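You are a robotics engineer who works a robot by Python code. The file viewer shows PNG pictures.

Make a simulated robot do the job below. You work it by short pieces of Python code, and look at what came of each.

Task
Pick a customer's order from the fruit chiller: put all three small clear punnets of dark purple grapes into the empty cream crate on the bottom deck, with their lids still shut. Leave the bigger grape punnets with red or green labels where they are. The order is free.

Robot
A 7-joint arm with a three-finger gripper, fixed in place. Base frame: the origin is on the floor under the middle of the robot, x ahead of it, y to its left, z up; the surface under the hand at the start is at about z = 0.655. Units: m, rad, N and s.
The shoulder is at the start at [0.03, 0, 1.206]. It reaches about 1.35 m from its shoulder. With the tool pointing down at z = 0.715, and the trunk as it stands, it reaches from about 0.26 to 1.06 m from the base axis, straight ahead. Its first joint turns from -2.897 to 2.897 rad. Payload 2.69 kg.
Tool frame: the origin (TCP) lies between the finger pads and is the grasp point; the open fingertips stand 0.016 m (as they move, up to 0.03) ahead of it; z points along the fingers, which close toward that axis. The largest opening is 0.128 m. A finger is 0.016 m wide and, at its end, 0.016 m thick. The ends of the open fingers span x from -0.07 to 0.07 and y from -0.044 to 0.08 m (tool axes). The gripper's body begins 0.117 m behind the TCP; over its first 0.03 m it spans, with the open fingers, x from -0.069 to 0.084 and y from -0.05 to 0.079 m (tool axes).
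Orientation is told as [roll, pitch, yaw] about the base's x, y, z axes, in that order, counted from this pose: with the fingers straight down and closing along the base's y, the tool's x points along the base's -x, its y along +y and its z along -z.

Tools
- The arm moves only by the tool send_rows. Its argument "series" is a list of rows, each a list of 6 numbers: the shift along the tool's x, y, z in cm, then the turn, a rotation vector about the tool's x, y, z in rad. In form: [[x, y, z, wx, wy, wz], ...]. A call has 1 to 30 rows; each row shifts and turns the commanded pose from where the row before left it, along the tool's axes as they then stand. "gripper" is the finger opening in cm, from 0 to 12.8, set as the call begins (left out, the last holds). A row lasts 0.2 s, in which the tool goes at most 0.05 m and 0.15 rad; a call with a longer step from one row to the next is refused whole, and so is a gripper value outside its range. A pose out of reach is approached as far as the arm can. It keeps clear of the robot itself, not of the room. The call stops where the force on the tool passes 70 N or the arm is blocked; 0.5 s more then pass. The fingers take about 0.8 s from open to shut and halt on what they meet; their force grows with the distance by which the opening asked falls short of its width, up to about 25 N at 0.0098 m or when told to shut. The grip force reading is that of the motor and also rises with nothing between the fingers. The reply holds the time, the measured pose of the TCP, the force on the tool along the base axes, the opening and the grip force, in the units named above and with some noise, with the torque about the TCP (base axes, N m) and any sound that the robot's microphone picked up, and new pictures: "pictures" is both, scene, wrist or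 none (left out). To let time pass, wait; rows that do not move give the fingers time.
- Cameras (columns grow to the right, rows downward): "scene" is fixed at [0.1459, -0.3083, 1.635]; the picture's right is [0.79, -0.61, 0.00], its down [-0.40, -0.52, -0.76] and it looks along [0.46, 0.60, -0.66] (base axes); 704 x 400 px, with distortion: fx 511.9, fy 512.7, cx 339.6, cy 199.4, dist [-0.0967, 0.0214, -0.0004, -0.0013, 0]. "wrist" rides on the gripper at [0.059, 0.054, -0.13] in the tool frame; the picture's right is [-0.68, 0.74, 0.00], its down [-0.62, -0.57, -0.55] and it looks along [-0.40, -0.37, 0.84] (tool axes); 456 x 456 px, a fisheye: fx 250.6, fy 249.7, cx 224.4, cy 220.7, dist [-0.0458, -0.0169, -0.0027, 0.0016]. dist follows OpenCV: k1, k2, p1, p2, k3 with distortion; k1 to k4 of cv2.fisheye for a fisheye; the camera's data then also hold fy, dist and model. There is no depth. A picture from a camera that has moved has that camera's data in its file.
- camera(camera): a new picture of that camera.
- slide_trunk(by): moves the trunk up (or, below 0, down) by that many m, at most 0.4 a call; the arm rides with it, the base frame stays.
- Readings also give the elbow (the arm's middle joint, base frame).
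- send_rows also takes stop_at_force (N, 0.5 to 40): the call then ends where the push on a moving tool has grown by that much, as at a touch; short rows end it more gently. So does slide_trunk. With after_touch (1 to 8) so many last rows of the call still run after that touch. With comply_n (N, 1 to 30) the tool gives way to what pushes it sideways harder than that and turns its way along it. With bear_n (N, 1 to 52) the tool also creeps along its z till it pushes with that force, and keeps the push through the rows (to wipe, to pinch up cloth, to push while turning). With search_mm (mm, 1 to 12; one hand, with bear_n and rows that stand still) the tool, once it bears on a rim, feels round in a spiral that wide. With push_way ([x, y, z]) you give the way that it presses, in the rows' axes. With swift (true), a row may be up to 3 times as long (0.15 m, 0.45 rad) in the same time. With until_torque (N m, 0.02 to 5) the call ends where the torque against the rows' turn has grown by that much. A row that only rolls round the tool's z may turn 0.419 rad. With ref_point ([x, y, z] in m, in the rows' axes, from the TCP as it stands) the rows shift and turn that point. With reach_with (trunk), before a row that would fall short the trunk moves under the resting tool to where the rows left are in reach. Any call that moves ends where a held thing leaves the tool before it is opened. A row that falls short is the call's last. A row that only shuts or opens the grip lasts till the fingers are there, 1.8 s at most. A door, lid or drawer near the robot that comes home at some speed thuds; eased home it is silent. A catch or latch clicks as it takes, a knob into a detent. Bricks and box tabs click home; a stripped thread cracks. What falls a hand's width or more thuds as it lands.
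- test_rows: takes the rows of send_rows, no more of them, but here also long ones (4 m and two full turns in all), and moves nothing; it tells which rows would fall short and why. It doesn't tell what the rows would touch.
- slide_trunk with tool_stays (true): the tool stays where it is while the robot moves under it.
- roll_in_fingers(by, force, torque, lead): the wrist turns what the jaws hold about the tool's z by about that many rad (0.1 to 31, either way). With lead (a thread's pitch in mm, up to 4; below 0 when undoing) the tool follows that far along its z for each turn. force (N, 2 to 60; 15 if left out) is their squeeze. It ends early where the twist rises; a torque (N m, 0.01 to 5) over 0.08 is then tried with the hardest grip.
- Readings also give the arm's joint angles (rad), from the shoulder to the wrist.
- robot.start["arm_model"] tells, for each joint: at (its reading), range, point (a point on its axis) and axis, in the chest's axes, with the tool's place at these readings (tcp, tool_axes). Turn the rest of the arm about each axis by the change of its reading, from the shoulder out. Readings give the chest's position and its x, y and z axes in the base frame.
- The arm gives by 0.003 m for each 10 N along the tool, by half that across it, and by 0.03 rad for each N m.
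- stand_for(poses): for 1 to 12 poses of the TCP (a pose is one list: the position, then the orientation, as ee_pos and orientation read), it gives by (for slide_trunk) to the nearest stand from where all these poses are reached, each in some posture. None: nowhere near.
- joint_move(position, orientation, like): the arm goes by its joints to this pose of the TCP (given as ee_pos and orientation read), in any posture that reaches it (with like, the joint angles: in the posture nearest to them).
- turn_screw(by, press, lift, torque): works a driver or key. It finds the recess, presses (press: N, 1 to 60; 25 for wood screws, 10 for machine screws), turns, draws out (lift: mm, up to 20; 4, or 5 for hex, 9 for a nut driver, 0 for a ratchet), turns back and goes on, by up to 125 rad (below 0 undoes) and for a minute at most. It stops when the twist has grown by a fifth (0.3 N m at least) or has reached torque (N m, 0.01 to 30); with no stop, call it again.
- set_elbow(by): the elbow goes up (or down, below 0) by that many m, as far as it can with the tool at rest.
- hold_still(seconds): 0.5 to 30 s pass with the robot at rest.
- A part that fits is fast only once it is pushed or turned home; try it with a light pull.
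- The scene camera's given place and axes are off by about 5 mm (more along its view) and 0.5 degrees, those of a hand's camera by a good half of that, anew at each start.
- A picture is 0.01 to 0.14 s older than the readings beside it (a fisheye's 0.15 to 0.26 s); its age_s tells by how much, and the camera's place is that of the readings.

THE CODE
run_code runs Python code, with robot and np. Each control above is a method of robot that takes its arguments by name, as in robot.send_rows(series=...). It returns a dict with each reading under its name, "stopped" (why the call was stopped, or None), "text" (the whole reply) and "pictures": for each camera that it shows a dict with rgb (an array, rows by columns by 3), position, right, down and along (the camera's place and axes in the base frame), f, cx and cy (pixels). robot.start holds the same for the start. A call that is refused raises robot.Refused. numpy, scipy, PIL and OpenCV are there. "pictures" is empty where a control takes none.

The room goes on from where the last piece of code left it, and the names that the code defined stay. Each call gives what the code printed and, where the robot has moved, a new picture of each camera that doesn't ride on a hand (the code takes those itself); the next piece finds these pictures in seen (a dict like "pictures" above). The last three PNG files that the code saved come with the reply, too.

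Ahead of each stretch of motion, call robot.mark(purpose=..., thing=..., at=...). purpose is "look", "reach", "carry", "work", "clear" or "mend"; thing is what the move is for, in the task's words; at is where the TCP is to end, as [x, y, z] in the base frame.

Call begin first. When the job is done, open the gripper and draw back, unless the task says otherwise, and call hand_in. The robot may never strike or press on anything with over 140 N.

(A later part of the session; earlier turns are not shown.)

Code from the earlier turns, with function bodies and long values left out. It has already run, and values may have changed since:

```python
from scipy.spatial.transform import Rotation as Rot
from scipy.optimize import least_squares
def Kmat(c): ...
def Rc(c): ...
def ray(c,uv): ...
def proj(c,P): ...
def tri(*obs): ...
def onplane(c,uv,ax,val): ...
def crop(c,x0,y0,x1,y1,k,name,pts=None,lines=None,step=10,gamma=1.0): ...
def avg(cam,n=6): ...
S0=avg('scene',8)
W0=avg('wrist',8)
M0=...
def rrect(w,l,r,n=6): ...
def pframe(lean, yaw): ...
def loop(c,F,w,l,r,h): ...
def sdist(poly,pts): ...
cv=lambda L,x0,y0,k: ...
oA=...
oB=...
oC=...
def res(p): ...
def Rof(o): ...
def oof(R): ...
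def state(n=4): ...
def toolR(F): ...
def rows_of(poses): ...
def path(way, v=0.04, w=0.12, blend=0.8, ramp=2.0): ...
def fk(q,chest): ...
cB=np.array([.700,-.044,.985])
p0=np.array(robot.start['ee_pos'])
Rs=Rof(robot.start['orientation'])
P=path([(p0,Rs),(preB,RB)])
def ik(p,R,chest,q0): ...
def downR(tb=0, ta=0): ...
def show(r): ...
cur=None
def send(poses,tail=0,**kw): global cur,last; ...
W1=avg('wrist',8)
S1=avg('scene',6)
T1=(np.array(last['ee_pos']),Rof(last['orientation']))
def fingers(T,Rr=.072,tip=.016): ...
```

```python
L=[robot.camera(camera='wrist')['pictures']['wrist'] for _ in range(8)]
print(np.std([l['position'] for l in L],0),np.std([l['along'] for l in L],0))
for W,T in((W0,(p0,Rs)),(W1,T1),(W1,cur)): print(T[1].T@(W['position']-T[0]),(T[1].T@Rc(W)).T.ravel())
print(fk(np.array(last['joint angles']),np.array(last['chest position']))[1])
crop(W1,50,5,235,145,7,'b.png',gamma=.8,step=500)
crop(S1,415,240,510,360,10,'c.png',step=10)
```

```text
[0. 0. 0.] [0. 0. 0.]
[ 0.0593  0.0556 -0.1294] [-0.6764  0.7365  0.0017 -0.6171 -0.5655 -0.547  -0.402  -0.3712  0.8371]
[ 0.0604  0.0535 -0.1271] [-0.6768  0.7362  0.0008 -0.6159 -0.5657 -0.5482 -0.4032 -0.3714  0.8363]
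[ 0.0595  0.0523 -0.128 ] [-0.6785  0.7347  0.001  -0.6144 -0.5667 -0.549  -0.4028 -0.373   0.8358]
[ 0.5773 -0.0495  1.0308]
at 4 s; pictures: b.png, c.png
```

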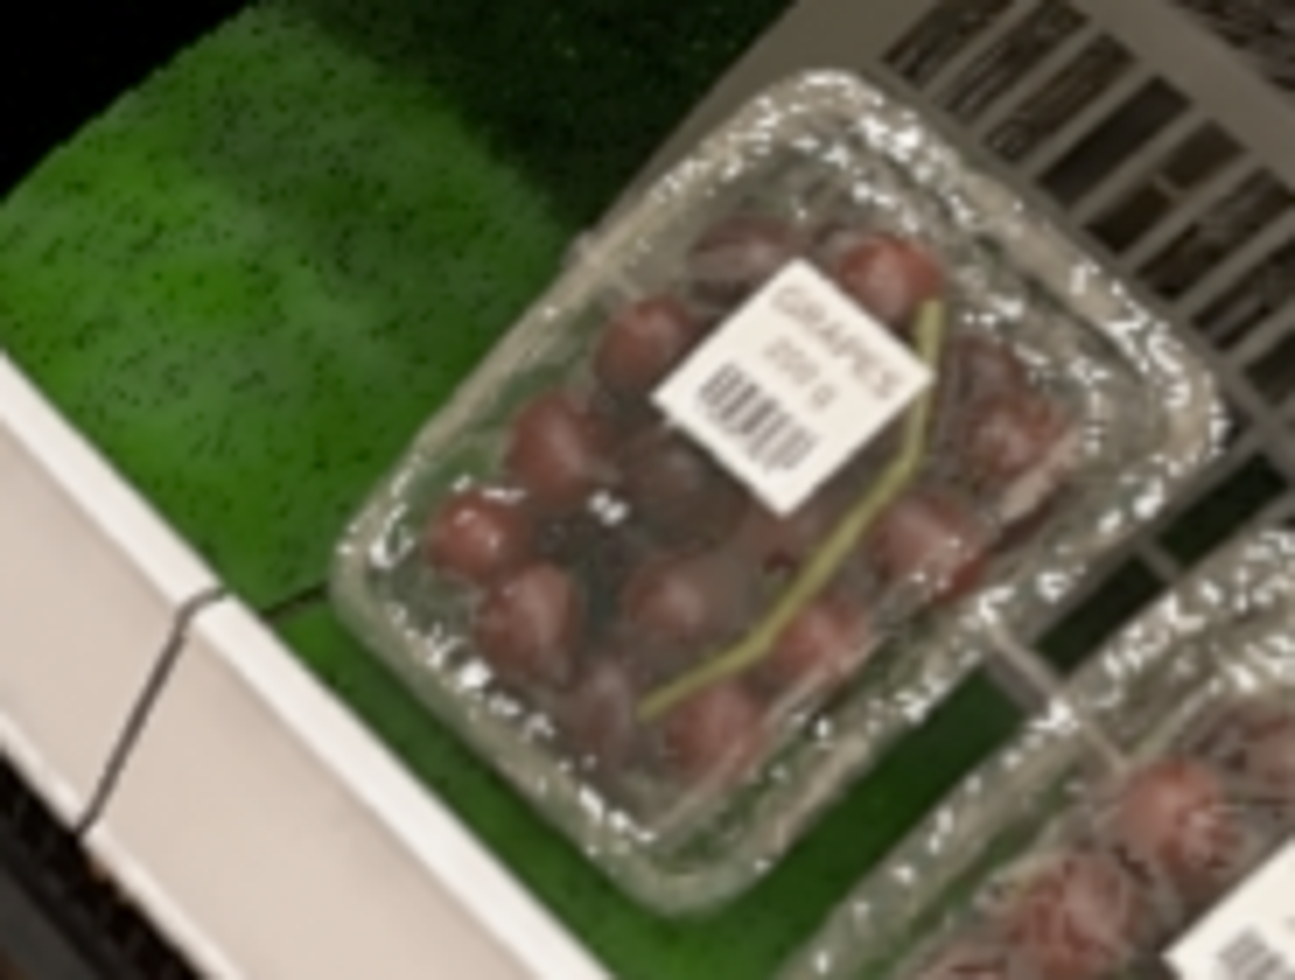

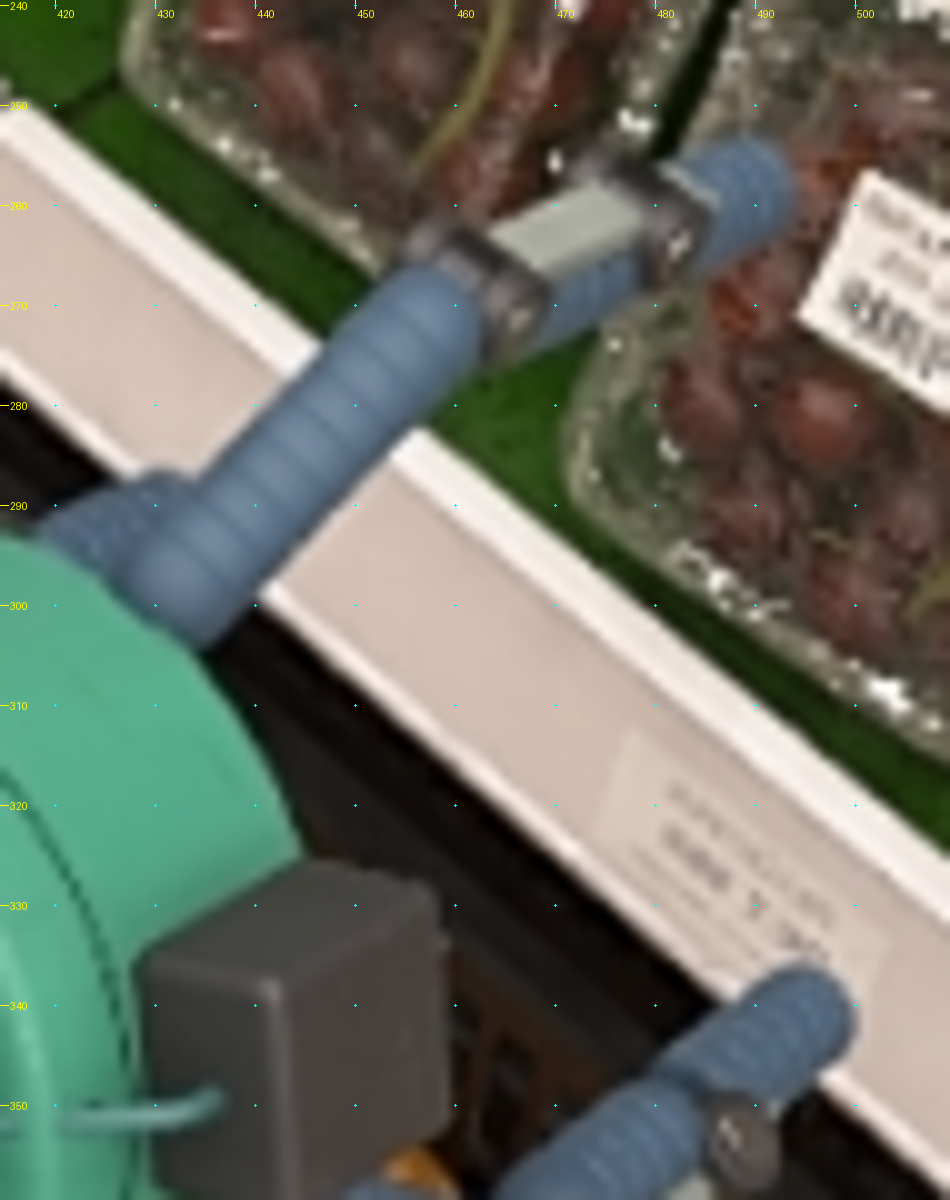

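```python
CT=np.array([.059,.0543,-.1296]);CR=np.array([[-.6766,.7364,.001],[-.6165,-.5656,-.5477],[-.4026,-.3713,.8367]]).T
U_,_,V_=np.linalg.svd(CR);CR=U_@V_
def toolof(W):
    U_,_,V_=np.linalg.svd(Rc(W));R=U_@V_@CR.T;return W['position']-R@CT,R
def adj(c,d):
    R=Rc(c);o=dict(c);o['position']=c['position']+R@d[:3];R2=R@Rot.from_rotvec(d[3:6]).as_matrix()
    o['right'],o['down'],o['along']=R2.T;return o
VW={'S0':S0,'S1':S1,'W0':W0,'W1':W1}
PT={n:{'S0':a,'W0':b} for n,(a,b) in M0.items() if '_l' in n}
for n,uv in zip(['TL','TR','BR','BL'],cv([(799,257),(936,376),(783,517),(650,397)],50,5,7)): PT['A_l'+n]['W1']=uv
for n,uv in zip(['TL','TR','BR','BL'],cv([(660,364),(799,513),(643,642),(497,501)],145,70,7)): PT['B_l'+n]['W1']=uv
for n,uv in zip(['TL','TR','BR','BL'],cv([(468,364),(588,441),(531,575),(412,491)],400,175,9)): PT['A_l'+n]['S0']=uv
for n,uv in zip(['TL','TR','BR','BL'],cv([(374,465),(523,556),(455,692),(311,598)],460,205,9)): PT['B_l'+n]['S0']=uv
PT['seamtop']={'S0':cv([(146,670)],400,175,9)[0],'W0':(188,322.7),'W1':cv([(227,590)],50,5,7)[0]}
PT['seambot']={'S0':cv([(76,872)],400,175,9)[0],'W0':(187,304),'W1':cv([(78,838)],50,5,7)[0]}
PT['stemA']={'S0':cv([(510,745)],400,175,9)[0],'W1':cv([(642,714)],50,5,7)[0]}
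PT['stemA2']={'S0':cv([(553,683)],400,175,9)[0],'W1':cv([(755,652)],50,5,7)[0]}
PT['stemB']={'S0':cv([(415,868)],460,205,9)[0],'W1':cv([(453,796)],145,70,7)[0]}
PT['stemB2']={'S0':cv([(493,795)],460,205,9)[0],'W1':cv([(594,756)],145,70,7)[0]}
for n,a,b in [('cr_ff',(166.5,145.5),(402.5,57)),('cr_fb',(231.5,130),(421,124)),('cr_nf',(185,204.5),(312,81)),('cr_bot',(193,234.5),(299,80.5)),('seam2bot',(447,156.5),(197,392.5))]: PT[n]={'S0':a,'W0':b}
OUT=[(0,'S0',oA),(1,'S0',oB),(2,'S0',oC),
(0,'W1',cv([(820,68),(765,92),(700,148),(540,300),(480,368),(420,440),(360,512),(329,580),(350,632),(420,700),(500,775),(600,868),(680,914),(750,890),(810,828),(880,760),(950,695),(1080,600),(1180,505),(1228,425),(1200,358),(1100,265),(1020,198),(900,102)],50,5,7)),
(1,'W1',cv([(620,72),(565,88),(480,155),(330,290),(250,365),(170,455),(110,530),(75,605),(100,662),(180,742),(280,838),(380,915),(480,956),(560,930),(640,862),(720,800),(790,742),(900,658),(970,608)],145,70,7)),
(2,'W1',cv([(760,82),(810,108),(880,178),(960,268),(1040,365),(1083,435)],145,70,7)),
(0,'W0',cv([(595,308),(540,328),(460,368),(392,410),(690,670),(660,703),(560,727)],130,290,9)),
(1,'W0',cv([(330,402),(260,432),(190,475),(170,510),(280,788),(360,768)],130,290,9)),
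(2,'W0',cv([(390,843),(450,828),(515,795)],130,290,9))]
FO=[('W1','W1',330,cv([(200,310),(280,245),(350,178),(420,157),(490,180),(540,245),(554,305),(535,365),(470,450),(380,575)],85,150,12)),
('W1','W1',210,cv([(226,400),(222,300),(219,195),(260,130),(335,107),(400,125),(435,180),(450,320),(468,470)],215,260,12)),
('W0','W0',90,cv([(420,215),(340,170),(250,143),(160,190),(118,300),(140,390),(230,485),(340,585)],290,110,12)),
('S1','W1',90,cv([(690,153),(745,136),(785,160),(795,200),(765,242),(720,268)],415,240,10)),
('S1','W1',210,cv([(700,1022),(760,982),(805,963),(845,985),(856,1025),(825,1065),(770,1098)],415,240,10)),
('S1','W1',330,cv([(60,512),(110,485),(165,469)],415,240,10)),
('S0','W0',330,cv([(530,910),(545,965),(575,978),(608,955),(592,890)],50,0,7)),
('S0','W0',90,cv([(608,650),(628,708),(655,718),(685,700),(670,640)],50,0,7)),
('S0','W0',210,cv([(1000,730),(1012,795),(1040,805),(1070,790),(1064,735)],50,0,7))]
def fpts(T,a,Rr,tip,rad):
    c=Rr*np.array([np.cos(np.radians(a)),np.sin(np.radians(a))]);t=np.linspace(0,2*np.pi,24,endpoint=False)
    return np.concatenate([T[0]+np.c_[c[0]+r*np.cos(t),c[1]+r*np.sin(t),np.full(24,z)]@T[1].T for z,r in((tip,rad-.002),(tip-.0006,rad-.0006),(tip-.002,rad),(tip-.04,rad))])
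def ba(x0=None,verbose=True):
    names=list(PT);wv=[k for k in VW if k[0]=='W']
    def unpack(x):
        cams={k:adj(c,x[:6] if k[0]=='S' else x[6:12]) for k,c in VW.items()}
        return cams
    def res(x,split=False):
        cams=unpack(x);o={}
        o['prior']=np.r_[x[:3]/[.005,.005,.008],x[3:6]/.009,x[6:9]/.003,x[9:12]/.005,(x[12]-.072)/.0003,(x[13]-.016)/.0007,(x[14]-.008)/.0003,(x[19]-.3)/.3,(x[20]-.0015)/.001]
        w,l,r,zs=x[15:19]
        for i,v,O in OUT:
            X,Y,le,ya=x[21+4*i:25+4*i];F=pframe(le,ya);c=[X,Y,zs+l/2*np.cos(le)]
            P=np.r_[loop(c,F,w,l,r,x[20]),loop(c,F,w,l,r,-x[20])]
            o[f'o{i}{v}']=(sdist(proj(cams[v],P),O)-x[19])/.6
        for v,t,a,O in FO: o[f'f{v}{a}']=sdist(proj(cams[v],fpts(toolof(VW[t]),a,*x[12:15])),O)/.5
        for j,n in enumerate(names):
            o[n]=np.concatenate([(proj(cams[v],x[33+3*j:36+3*j])[0]-uv)/(.35 if '_l' in n and v!='W0' else .8) for v,uv in PT[n].items()])
        return o if split else np.concatenate(list(o.values()))
    x=np.r_[np.zeros(12),.072,.016,.008,.104,.129,.016,.924,.3,.0015,.712,.075,.33,.03,.703,-.043,.33,.06,.763,-.056,.33,.1] if x0 is None else x0[:33]
    x=np.r_[x,np.concatenate([tri(*[(VW[v],uv) for v,uv in PT[n].items()])[0] for n in names])]
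    s=least_squares(res,x,x_scale=.003,loss='soft_l1',f_scale=1.5,max_nfev=40)
    sd=np.sqrt(np.diag(np.linalg.pinv(s.jac.T@s.jac)));x=s.x
    if verbose:
        print('scene',x[:6],'wrist',x[6:12]);print('finger',x[12:15]);print('w l r zs blur th',x[15:21],sd[15:21]);print(x[21:33].reshape(3,4));print(sd[21:33].reshape(3,4))
        print({k:round(float(np.sqrt(np.mean(v**2))),1) for k,v in res(x,True).items()})
        for j,n in enumerate(names):print(n,x[33+3*j:36+3*j],end='; ')
    return x
X=ba()
def pun(i):
    a,b,le,ya=X[21+4*i:25+4*i];return np.array([a,b,X[18]+X[16]/2*np.cos(le)]),pframe(le,ya)
print(toolof(W1)[0],oof(toolof(W1)[1]))
```

```text
scene [-0.0047 -0.0004  0.0006 -0.0028  0.001   0.0028] wrist [ 0.0007  0.0015 -0.0033 -0.0058  0.0012 -0.0099]
finger [0.0724 0.014  0.0079]
w l r zs blur th [0.1038 0.1279 0.0163 0.9253 0.3829 0.0009] [0.0009 0.001  0.0008 0.0011 0.215  0.0007]
[[ 0.7102  0.0759  0.3261  0.0254]
 [ 0.7019 -0.0405  0.3459  0.0842]
 [ 0.7613 -0.0555  0.345   0.13  ]]
[[0.001  0.0005 0.013  0.0112]
 [0.0011 0.0004 0.0143 0.0117]
 [0.0013 0.0006 0.0174 0.0194]]
{'prior': 1.0, 'o0S0': 0.7, 'o1S0': 0.9, 'o2S0': 0.6, 'o0W1': 1.2, 'o1W1': 1.5, 'o2W1': 0.7, 'o0W0': 1.2, 'o1W0': 1.9, 'o2W0': 0.4, 'fW1330': 0.7, 'fW1210': 0.8, 'fW090': 1.1, 'fS190': 0.4, 'fS1210': 0.9, 'fS1330': 0.3, 'fS0330': 0.6, 'fS090': 0.3, 'fS0210': 0.3, 'A_lTL': 0.5, 'A_lTR': 0.7, 'A_lBR': 0.5, 'A_lBL': 0.6, 'B_lTL': 0.7, 'B_lTR': 0.2, 'B_lBR': 0.1, 'B_lBL': 0.5, 'seamtop': 0.4, 'seambot': 0.5, 'stemA': 0.3, 'stemA2': 0.1, 'stemB': 0.3, 'stemB2': 0.4, 'cr_ff': 0.3, 'cr_fb': 0.1, 'cr_nf': 0.5, 'cr_bot': 0.1, 'seam2bot': 0.0}
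A_lTL [0.7016 0.0911 1.0253]; A_lTR [0.7024 0.0608 1.0257]; A_lBR [0.6927 0.0606 0.9964]; A_lBL [0.6916 0.0911 0.9965]; B_lTL [ 0.6917 -0.0269  1.0256]; B_lTR [ 0.6959 -0.0572  1.025 ]; B_lBR [ 0.6854 -0.0581  0.9967]; B_lBL [ 0.6822 -0.0275  0.9966]; seamtop [0.6581 0.1236 0.94  ]; seambot [0.6463 0.1248 0.8839]; stemA [0.6904 0.0562 0.9542]; stemA2 [0.689  0.0483 0.9786]; stemB [ 0.685  -0.0621  0.9508]; stemB2 [ 0.6891 -0.0701  0.9745]; cr_ff [0.5052 1.0122 0.75  ]; cr_fb [0.7004 0.9577 0.7533]; cr_nf [0.4281 0.7096 0.7658]; cr_bot [0.4298 0.7094 0.6572]; seam2bot [0.7052 0.1252 1.1308]; [ 0.5792 -0.0507  1.0283] [ 1.2398  0.002  -1.5128]
at 4 s; pictures: none, as the robot has not moved
```

```python
def here():
    return toolof(robot.camera(camera='wrist')['pictures']['wrist'])
cB,FB=pun(1);FB=pframe(.345,.095);RB=toolR(FB)
near=cB+FB[:,2]*0.030+FB[:,1]*0.005
robot.mark(purpose='reach',thing='front right punnet of dark purple grapes',at=[float(x) for x in cB+FB[:,2]*.004+FB[:,1]*.003])
send(path([here(),(near,RB)],v=.022),tail=1)
W2=avg('wrist',8);S2=avg('scene',6);T2=toolof(W2);print(T2[0]-near,Rot.from_matrix(RB.T@T2[1]).as_rotvec())
def pl(i):
    c,F=pun(i);return (loop(c,F,*X[15:18],0),'cyan')
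crop(adj(W2,X[6:12]),90,70,350,320,5,'a.png',gamma=.8,step=500)
crop(adj(W2,X[6:12]),0,0,456,456,3,'b.png',gamma=.8,step=50,lines=[pl(0),pl(1)]+fingers(T2,tip=.014))
crop(adj(S2,X[:6]),420,190,590,350,7,'c.png',gamma=.8,step=500)
```

```text
None | time: 6.4; ee_pos: [0.6753, -0.0433, 1.0009]; orientation: [1.221, 0.0, -1.477]; ft_force: [0.0, 0.1, -0.6]; wrist_torque: [-0.01, -0.04, 0.02]; opening: 0.1281; grip_force: 0.0; joint angles: [0.175, -0.229, 1.283, 1.796, -0.314, -0.942, 1.665]; elbow: [0.2266, -0.0339, 1.5731]; joints allow a turn about the tool's z of: [1.396, -4.712]; trunk travel left (down, up): [-0.153, 0.197]; chest position: [-0.0004, 0.0007, 1.2063]; chest axes: [[1.0, -0.0001, -0.0002], [0.0001, 1.0, 0.0], [0.0002, 0.0, 1.0]]
err mm [-0.2 -0.3  0.6] rot [ 0.0048 -0.0011  0.0004]
[0.001  0.0006 0.0011] [ 0.0043 -0.0012  0.0003]
at 6 s; pictures: scene, a.png, b.png, c.png
```

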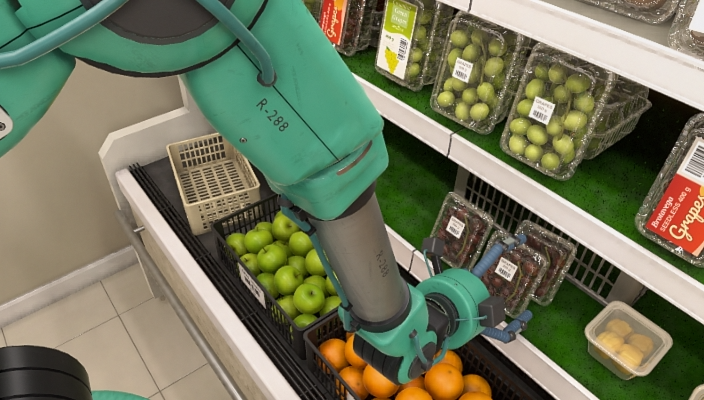

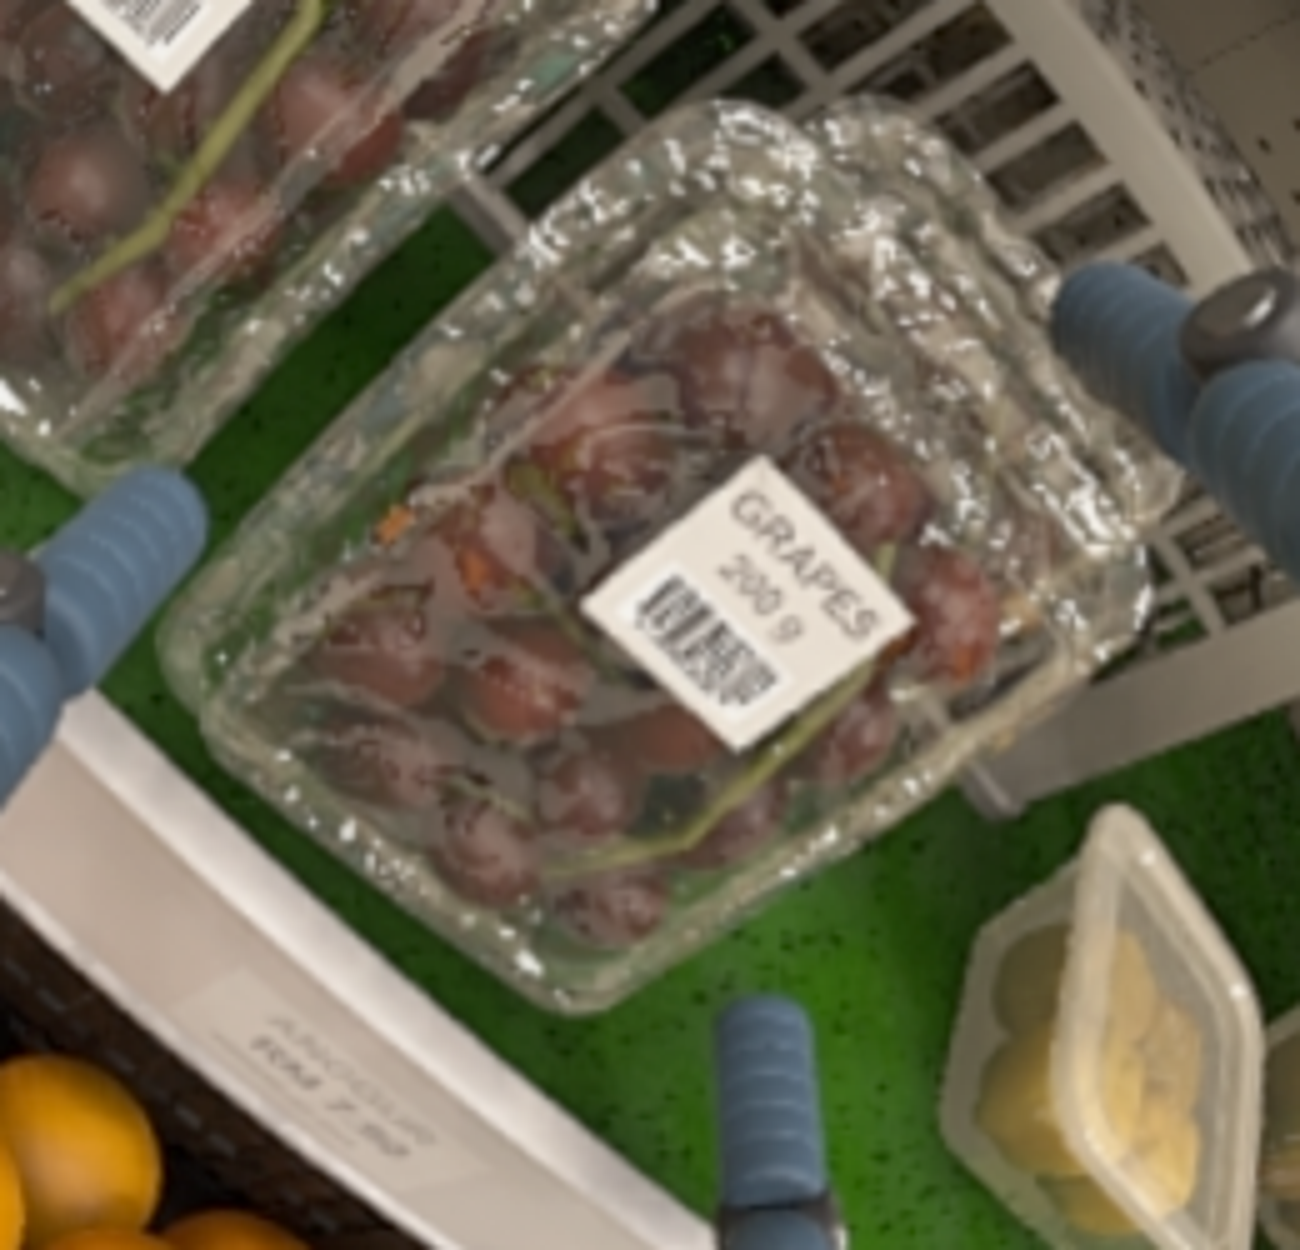

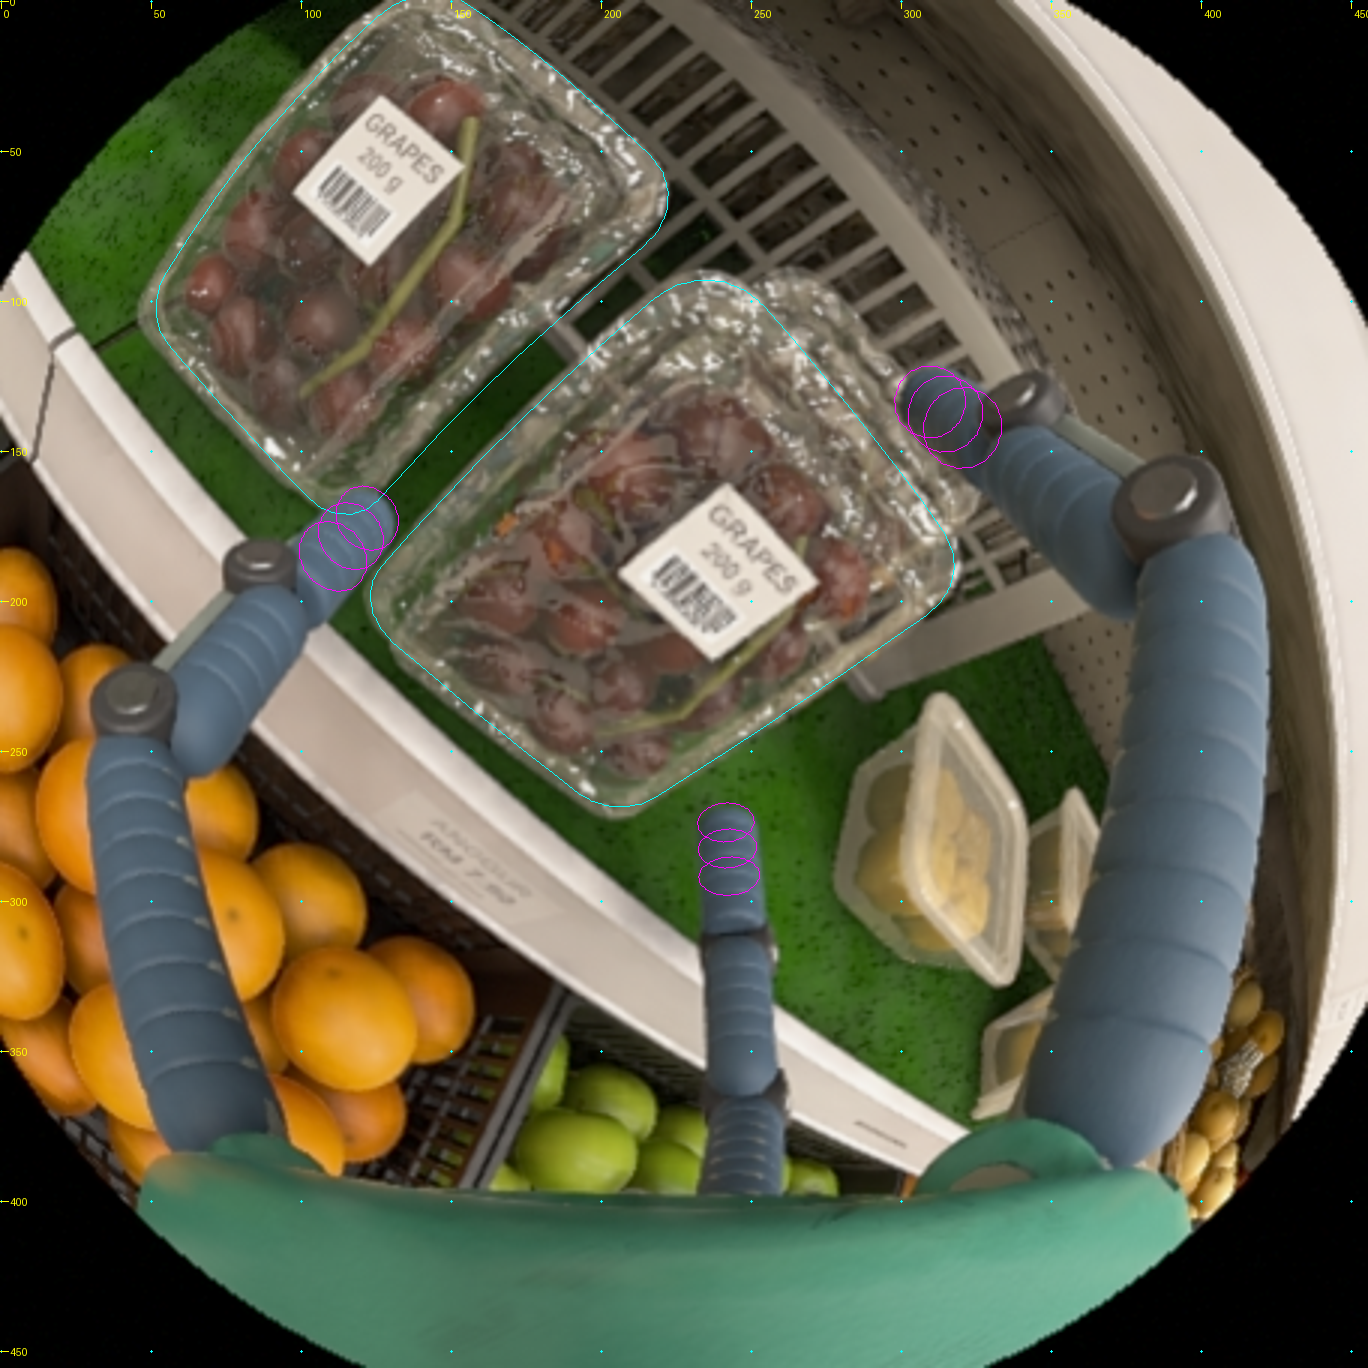

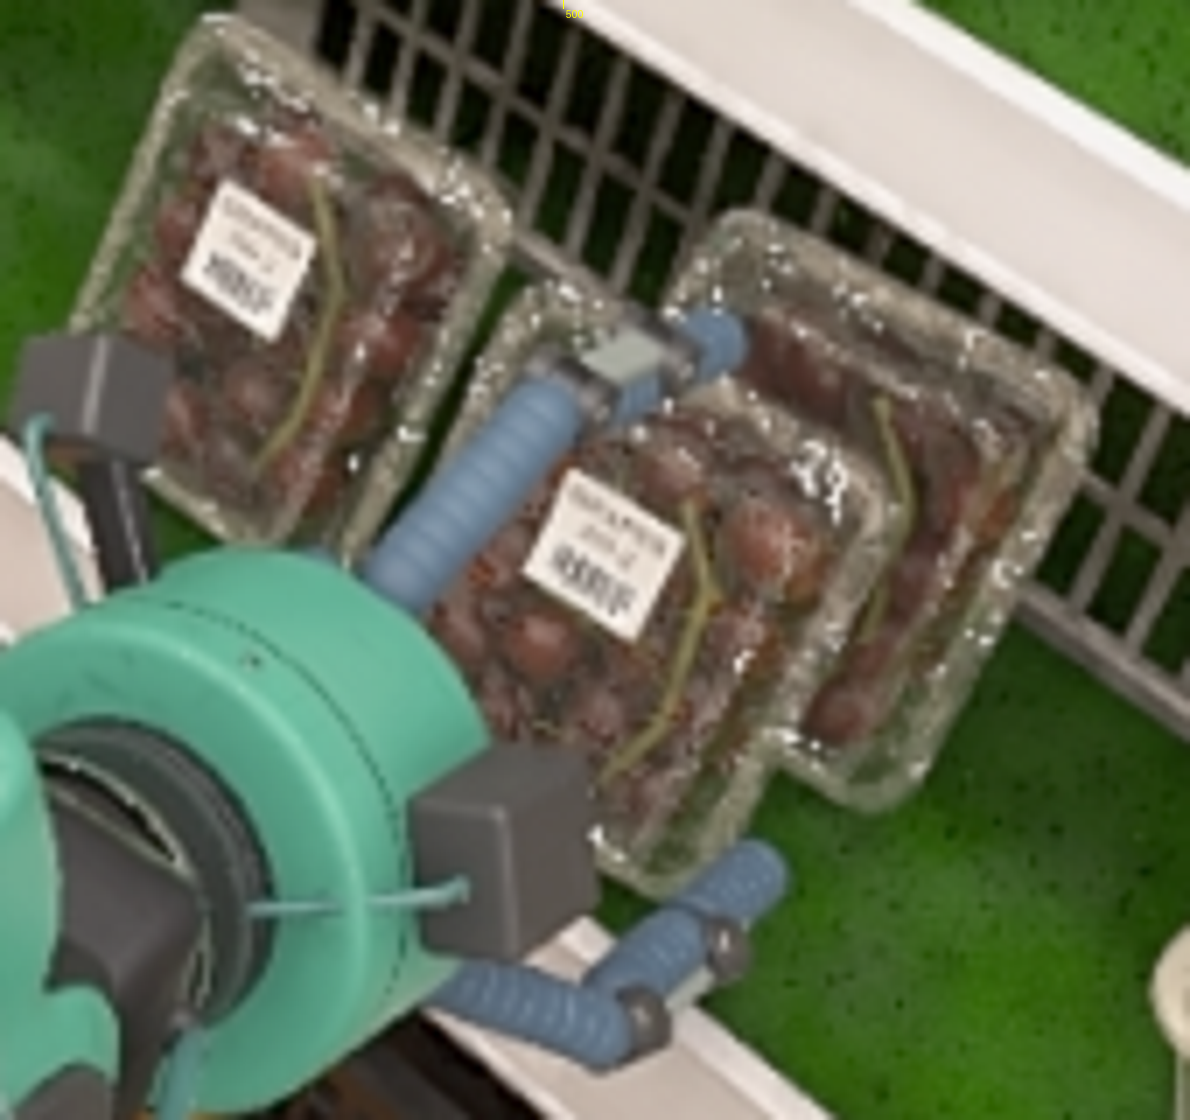

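```python
VW.update(W2=W2,S2=S2)
for n,uv in zip(['TL','TR','BR','BL'],cv([(762,454),(917,622),(737,751),(580,606)],90,70,5)): PT['B_l'+n]['W2']=uv
for n,uv in zip(['TL','TR','BR','BL'],cv([(380,95),(465,165),(369,265),(293,193)],0,0,3)): PT['A_l'+n]['W2']=uv
PT['stemA']['W2']=cv([(55,308)],90,70,5)[0];PT['stemA2']['W2']=cv([(158,228)],90,70,5)[0];PT['stemB2']['W2']=cv([(688,840)],90,70,5)[0]
PT['seamtop']['W2']=cv([(77,332)],0,0,3)[0];PT['seambot']['W2']=cv([(31,464)],0,0,3)[0]
OUT+=[(1,'W2',cv([(725,98),(665,115),(600,172),(500,258),(430,322),(350,398),(280,470),(215,552),(170,603),(156,645),(180,700),(300,832),(400,908),(500,980),(575,1016),(630,992),(750,912),(850,842),(950,770),(1110,660),(1150,590)],90,70,5)),
(0,'W2',np.r_[cv([(200,452),(270,372),(350,292),(440,205),(580,88),(650,15),(40,468)],90,70,5),cv([(137,308),(150,262),(215,172),(160,355),(220,430),(668,195),(640,140),(560,68)],0,0,3)]),
(2,'W2',cv([(875,95),(935,125),(1000,215),(1183,480)],90,70,5))]
FO+=[('S2','W2',90,cv([(690,320),(722,308),(748,345),(728,374)],420,190,7)),('S2','W2',210,cv([(700,878),(752,840),(787,875),(765,912),(735,928)],420,190,7))]
def ppts(c,F,x):
    w,l,r=x[15:18];ins,h=x[33:35]
    return np.r_[loop(c,F,w,l,r,x[20]),loop(c,F,w,l,r,-x[20]),loop(c,F,w-2*ins,l-2*ins,.008,h)]
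def ba(x0,verbose=True):
    names=list(PT);wv=[k for k in VW if k[0]=='W'];n0=35+6*len(wv)
    def res(x,split=False):
        V={k:(adj(c,x[35+6*wv.index(k):41+6*wv.index(k)]) if k in wv else c) for k,c in VW.items()}
        cams={k:adj(c,x[:6] if k[0]=='S' else x[6:12]) for k,c in V.items()};o={}
        o['prior']=np.r_[x[:3]/[.005,.005,.008],x[3:6]/.009,x[6:9]/.003,x[9:12]/.005,(x[12]-.072)/.0003,(x[13]-.016)/.0007,(x[14]-.008)/.0003,(x[19]-.3)/.3,(x[20]-.0015)/.001,(x[33]-.013)/.002,(x[34]-.018)/.002]
        o['pose']=(x[35:n0].reshape(-1,6)/[.0005,.0005,.0005,.001,.001,.001]).ravel()
        w,l,r,zs=x[15:19];PF=[]
        for i in range(3):
            a,b,le,ya=x[21+4*i:25+4*i];F=pframe(le,ya);c=np.array([a,b,zs+l/2*np.cos(le)]);PF.append((c,F,ppts(c,F,x)))
        for i,v,O in OUT: o[f'o{i}{v}']=(sdist(proj(cams[v],PF[i][2]),O)-x[19])/.6
        for v,t,a,O in FO: o[f'f{v}{a}']=sdist(proj(cams[v],fpts(toolof(V[t]),a,*x[12:15])),O)/.5
        Q=x[n0:].reshape(-1,3);pr={v:proj(cams[v],Q) for v in cams}
        for j,n in enumerate(names):
            o[n]=np.concatenate([(pr[v][j]-uv)/(.35 if '_l' in n and v!='W0' else .8) for v,uv in PT[n].items()])
            if '_l' in n:
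                c,F,_=PF['ABC'.index(n[0])];o[n]=np.r_[o[n],((Q[j]-c)@F[:,2]-x[34]-.0005)/.0005]
        return o if split else np.concatenate(list(o.values()))
    x=np.r_[x0[:33],.013,.018,np.zeros(6*len(wv)),np.concatenate([tri(*[(VW[v],uv) for v,uv in PT[n].items()])[0] for n in names])]
    s=least_squares(res,x,x_scale=.003,loss='soft_l1',f_scale=1.5,max_nfev=25)
    sd=np.sqrt(np.diag(np.linalg.pinv(s.jac.T@s.jac)));x=s.x
    print('scene',x[:6],'wrist',x[6:12]);print('finger',x[12:15]);print('w l r zs blur th',x[15:21],sd[15:21],'dome',x[33:35]);print(x[21:33].reshape(3,4));print(sd[21:33].reshape(3,4));print(x[35:n0].reshape(-1,6))
    print({k:round(float(np.sqrt(np.mean(v**2))),1) for k,v in res(x,True).items()})
    return x
X=ba(X)
def clear(i,T):
    c,F=pun(i)
    for a in(90,210,330):
        p=T[0]+T[1]@np.r_[X[12]*np.cos(np.radians(a)),X[12]*np.sin(np.radians(a)),X[13]];q=F.T@(p-c)
        print(i,a,'tip in punnet (right,up,out) mm',(q*1000).round(1),'gap',round(((q[1]-X[16]/2) if a==90 else abs(q[0])-X[15]/2)*1000-8,1))
T2a=toolof(adj(W2,X[47:53]));clear(1,T2a);clear(0,T2a)
```

```text
scene [-0.0045 -0.0004  0.0021 -0.0026  0.0013  0.0019] wrist [ 0.0007  0.0007 -0.0017 -0.006   0.0016 -0.0088]
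finger [0.0723 0.0154 0.0079]
w l r zs blur th [ 0.1043  0.1286  0.0161  0.9241  0.3828 -0.    ] [0.0007 0.0008 0.0006 0.0011 0.1754 0.0007] dome [0.0127 0.0213]
[[ 0.7117  0.0772  0.3258  0.0252]
 [ 0.7037 -0.0397  0.3452  0.0843]
 [ 0.7624 -0.0546  0.3454  0.1301]]
[[0.001  0.0005 0.0107 0.0088]
 [0.001  0.0005 0.0091 0.0086]
 [0.0012 0.0006 0.0129 0.0166]]
[[ 0.0003  0.0006 -0.0003 -0.0012  0.0002  0.0002]
 [-0.0004 -0.     -0.0002  0.0014 -0.0005 -0.0015]
 [ 0.      0.0004  0.0015 -0.001   0.0002  0.0005]]
{'prior': 0.8, 'pose': 1.0, 'o0S0': 0.5, 'o1S0': 0.9, 'o2S0': 0.7, 'o0W1': 1.2, 'o1W1': 1.5, 'o2W1': 0.8, 'o0W0': 0.5, 'o1W0': 0.4, 'o2W0': 0.4, 'o1W2': 1.6, 'o0W2': 3.3, 'o2W2': 1.4, 'fW1330': 0.7, 'fW1210': 0.7, 'fW090': 1.1, 'fS190': 0.5, 'fS1210': 0.8, 'fS1330': 0.3, 'fS0330': 0.6, 'fS090': 0.3, 'fS0210': 0.3, 'fS290': 0.7, 'fS2210': 1.1, 'A_lTL': 0.6, 'A_lTR': 0.7, 'A_lBR': 0.4, 'A_lBL': 0.7, 'B_lTL': 0.6, 'B_lTR': 0.3, 'B_lBR': 0.3, 'B_lBL': 0.8, 'seamtop': 0.5, 'seambot': 0.4, 'stemA': 0.7, 'stemA2': 1.2, 'stemB': 1.0, 'stemB2': 0.7, 'cr_ff': 0.3, 'cr_fb': 0.2, 'cr_nf': 0.4, 'cr_bot': 0.3, 'seam2bot': 0.2}
1 90 tip in punnet (right,up,out) mm [ 1.  77.9 14.8] gap 5.6
1 210 tip in punnet (right,up,out) mm [ 64.  -30.3  14.7] gap 3.8
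1 330 tip in punnet (right,up,out) mm [-61.2 -30.7  15.7] gap 1.1
0 90 tip in punnet (right,up,out) mm [116.9  74.3  23.4] gap 2.0
0 210 tip in punnet (right,up,out) mm [181.9 -32.7  21.9] gap 121.8
0 330 tip in punnet (right,up,out) mm [ 57.  -35.4  29.9] gap -3.1
at 6 s; pictures: none, as the robot has not moved
```

```python
last=robot.send_rows(series=[[.14,-.05,.5,0,0,0],[0,-.05,.5,0,0,0],[0,0,.5,0,0,0],[0,-.05,.5,0,0,0],[0,-.1,.6,0,0,0]],stop_at_force=3);show(last)
W3=avg('wrist',6);S3=avg('scene',4);T3=toolof(adj(W3,X[47:53]));clear(1,T3);clear(0,T3)
crop(adj(adj(W3,X[47:53]),X[6:12]),70,60,360,330,4,'a.png',gamma=.8,step=500,lines=[pl(1)])
crop(adj(S3,X[:6]),420,190,590,350,7,'c.png',gamma=.8,step=500,lines=[pl(1),pl(0)])
```

```text
stopped in row 5: the force on the tool changed by as much as was asked; the commanded pose now lies on the row's line, as far along as the tool got | time: 8.0; ee_pos: [0.6909, -0.0392, 0.9933]; orientation: [1.219, 0.0, -1.477]; ft_force: [-0.6, 0.4, 0.0]; wrist_torque: [-0.03, 0.03, 0.0]; opening: 0.1281; grip_force: 0.1; joint angles: [0.157, -0.192, 1.285, 1.754, -0.295, -0.935, 1.66]; elbow: [0.2394, -0.0322, 1.5631]; joints allow a turn about the tool's z of: [1.396, -4.712]; trunk travel left (down, up): [-0.153, 0.197]; chest position: [-0.0007, 0.0007, 1.2063]; chest axes: [[1.0, -0.0001, 0.0001], [0.0001, 1.0, 0.0], [-0.0001, 0.0, 1.0]]; stopped in row 5: the force on the tool changed by as much as was asked; the commanded pose now lies on the row's line, as far along as the tool got
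1 90 tip in punnet (right,up,out) mm [-1.7 74.7 -2.3] gap 2.4
1 210 tip in punnet (right,up,out) mm [ 61.2 -33.5  -2. ] gap 1.1
1 330 tip in punnet (right,up,out) mm [-63.9 -33.9  -1.2] gap 3.8
0 90 tip in punnet (right,up,out) mm [113.3  70.7   6.6] gap -1.6
0 210 tip in punnet (right,up,out) mm [178.3 -36.2   5.4] gap 118.2
0 330 tip in punnet (right,up,out) mm [ 53.4 -39.   13.2] gap -6.7
at 8 s; pictures: scene, a.png, c.png
```

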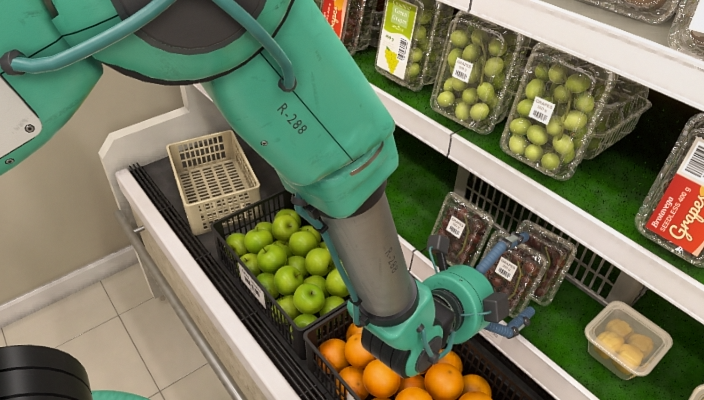

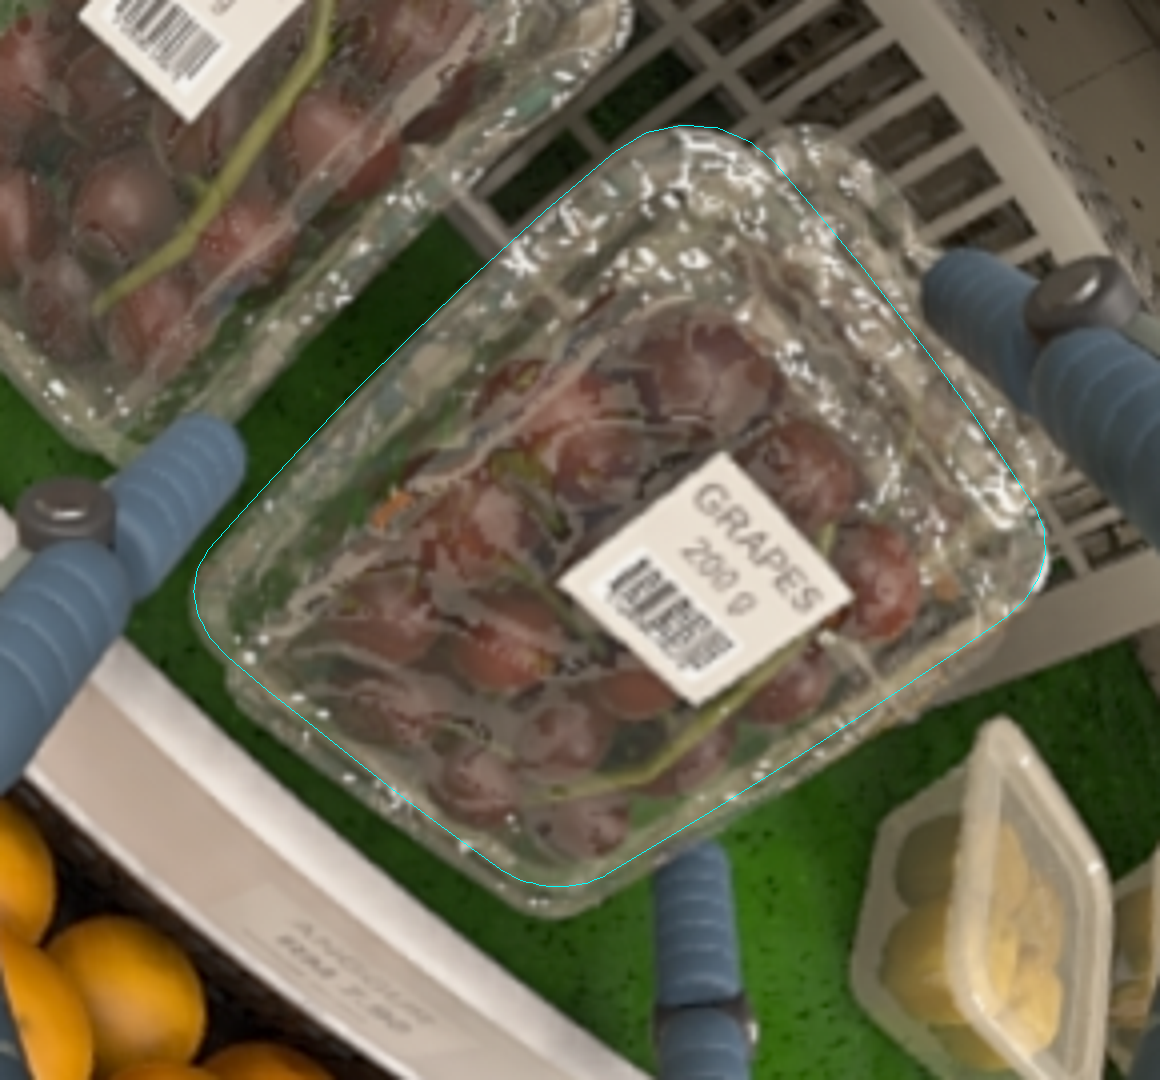

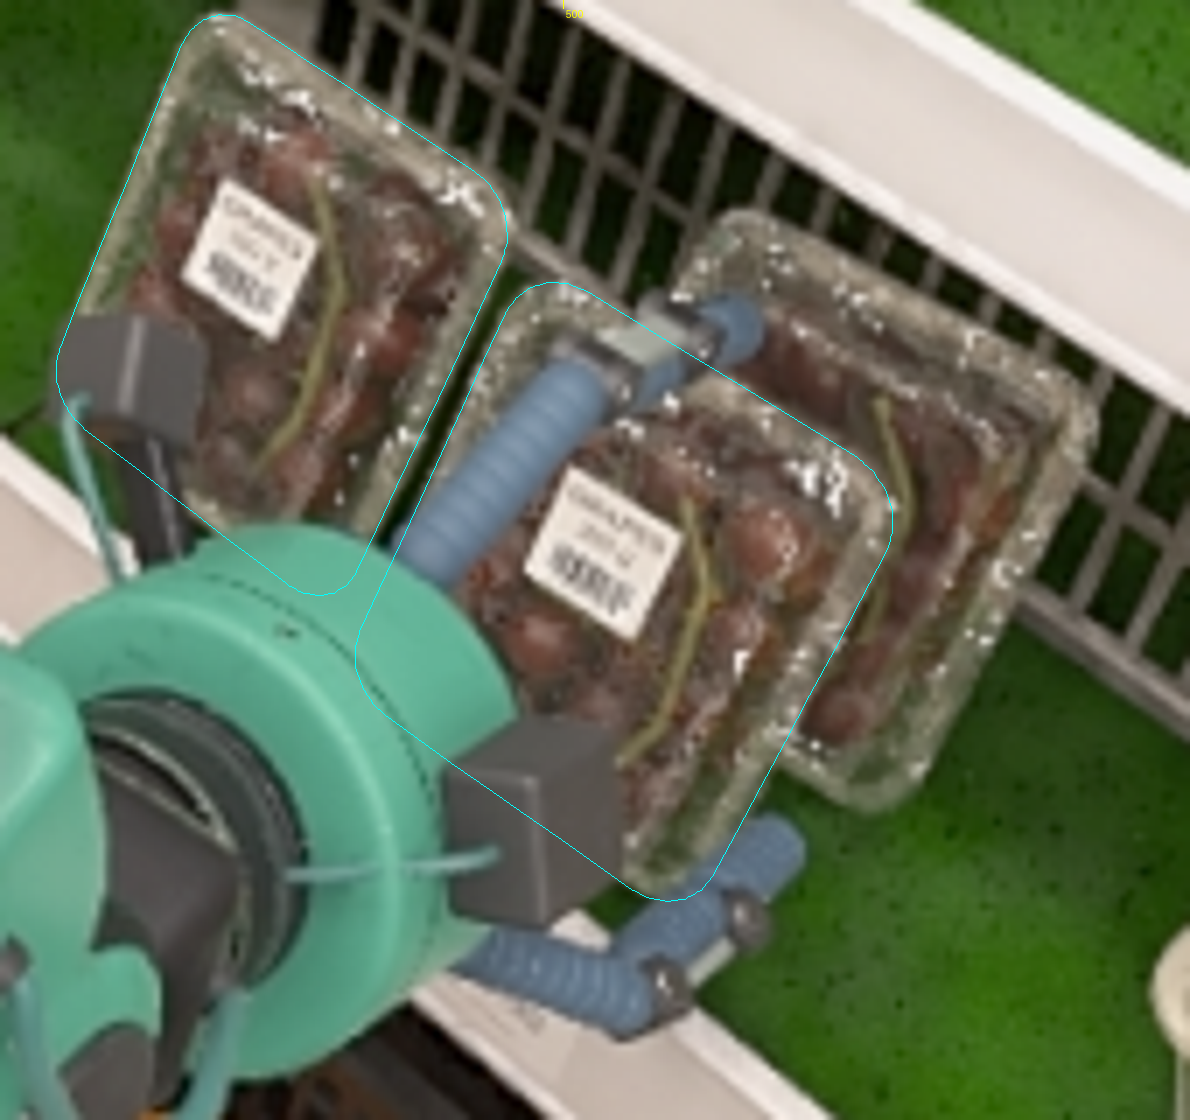

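```python
last=robot.send_rows(series=[[-.18,.03,.1,0,0,0],[0,0,.4,0,0,0],[0,0,.4,0,0,0]],stop_at_force=5);show(last)
W4=avg('wrist',6);S4=avg('scene',4);T4=toolof(adj(W4,X[47:53]));clear(1,T4);clear(0,T4)
crop(adj(adj(W4,X[47:53]),X[6:12]),70,60,360,330,4,'a.png',gamma=.8,step=500,lines=[pl(1)])
crop(adj(S4,X[:6]),420,190,590,350,7,'c.png',gamma=.8,step=500,lines=[pl(1),pl(0)])
```

```text
None | time: 9.1; ee_pos: [0.6987, -0.0425, 0.9927]; orientation: [1.219, 0.0, -1.477]; ft_force: [-0.9, -0.5, 0.6]; wrist_torque: [0.02, 0.08, 0.04]; opening: 0.1281; grip_force: 0.0; joint angles: [0.159, -0.176, 1.281, 1.735, -0.298, -0.93, 1.663]; elbow: [0.2472, -0.0361, 1.56]; joints allow a turn about the tool's z of: [1.396, -4.712]; trunk travel left (down, up): [-0.153, 0.197]; chest position: [-0.0006, 0.0006, 1.2063]; chest axes: [[1.0, -0.0001, 0.0], [0.0001, 1.0, 0.0001], [0.0, -0.0001, 1.0]]
1 90 tip in punnet (right,up,out) mm [-0.  76.2 -9.4] gap 3.9
1 210 tip in punnet (right,up,out) mm [ 63.  -32.   -9.1] gap 2.8
1 330 tip in punnet (right,up,out) mm [-62.2 -32.5  -8.2] gap 2.0
0 90 tip in punnet (right,up,out) mm [114.6  72.1  -0.6] gap -0.2
0 210 tip in punnet (right,up,out) mm [179.6 -34.9  -1.7] gap 119.5
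0 330 tip in punnet (right,up,out) mm [ 54.8 -37.7   6.1] gap -5.4
at 9 s; pictures: scene, a.png, c.png
```

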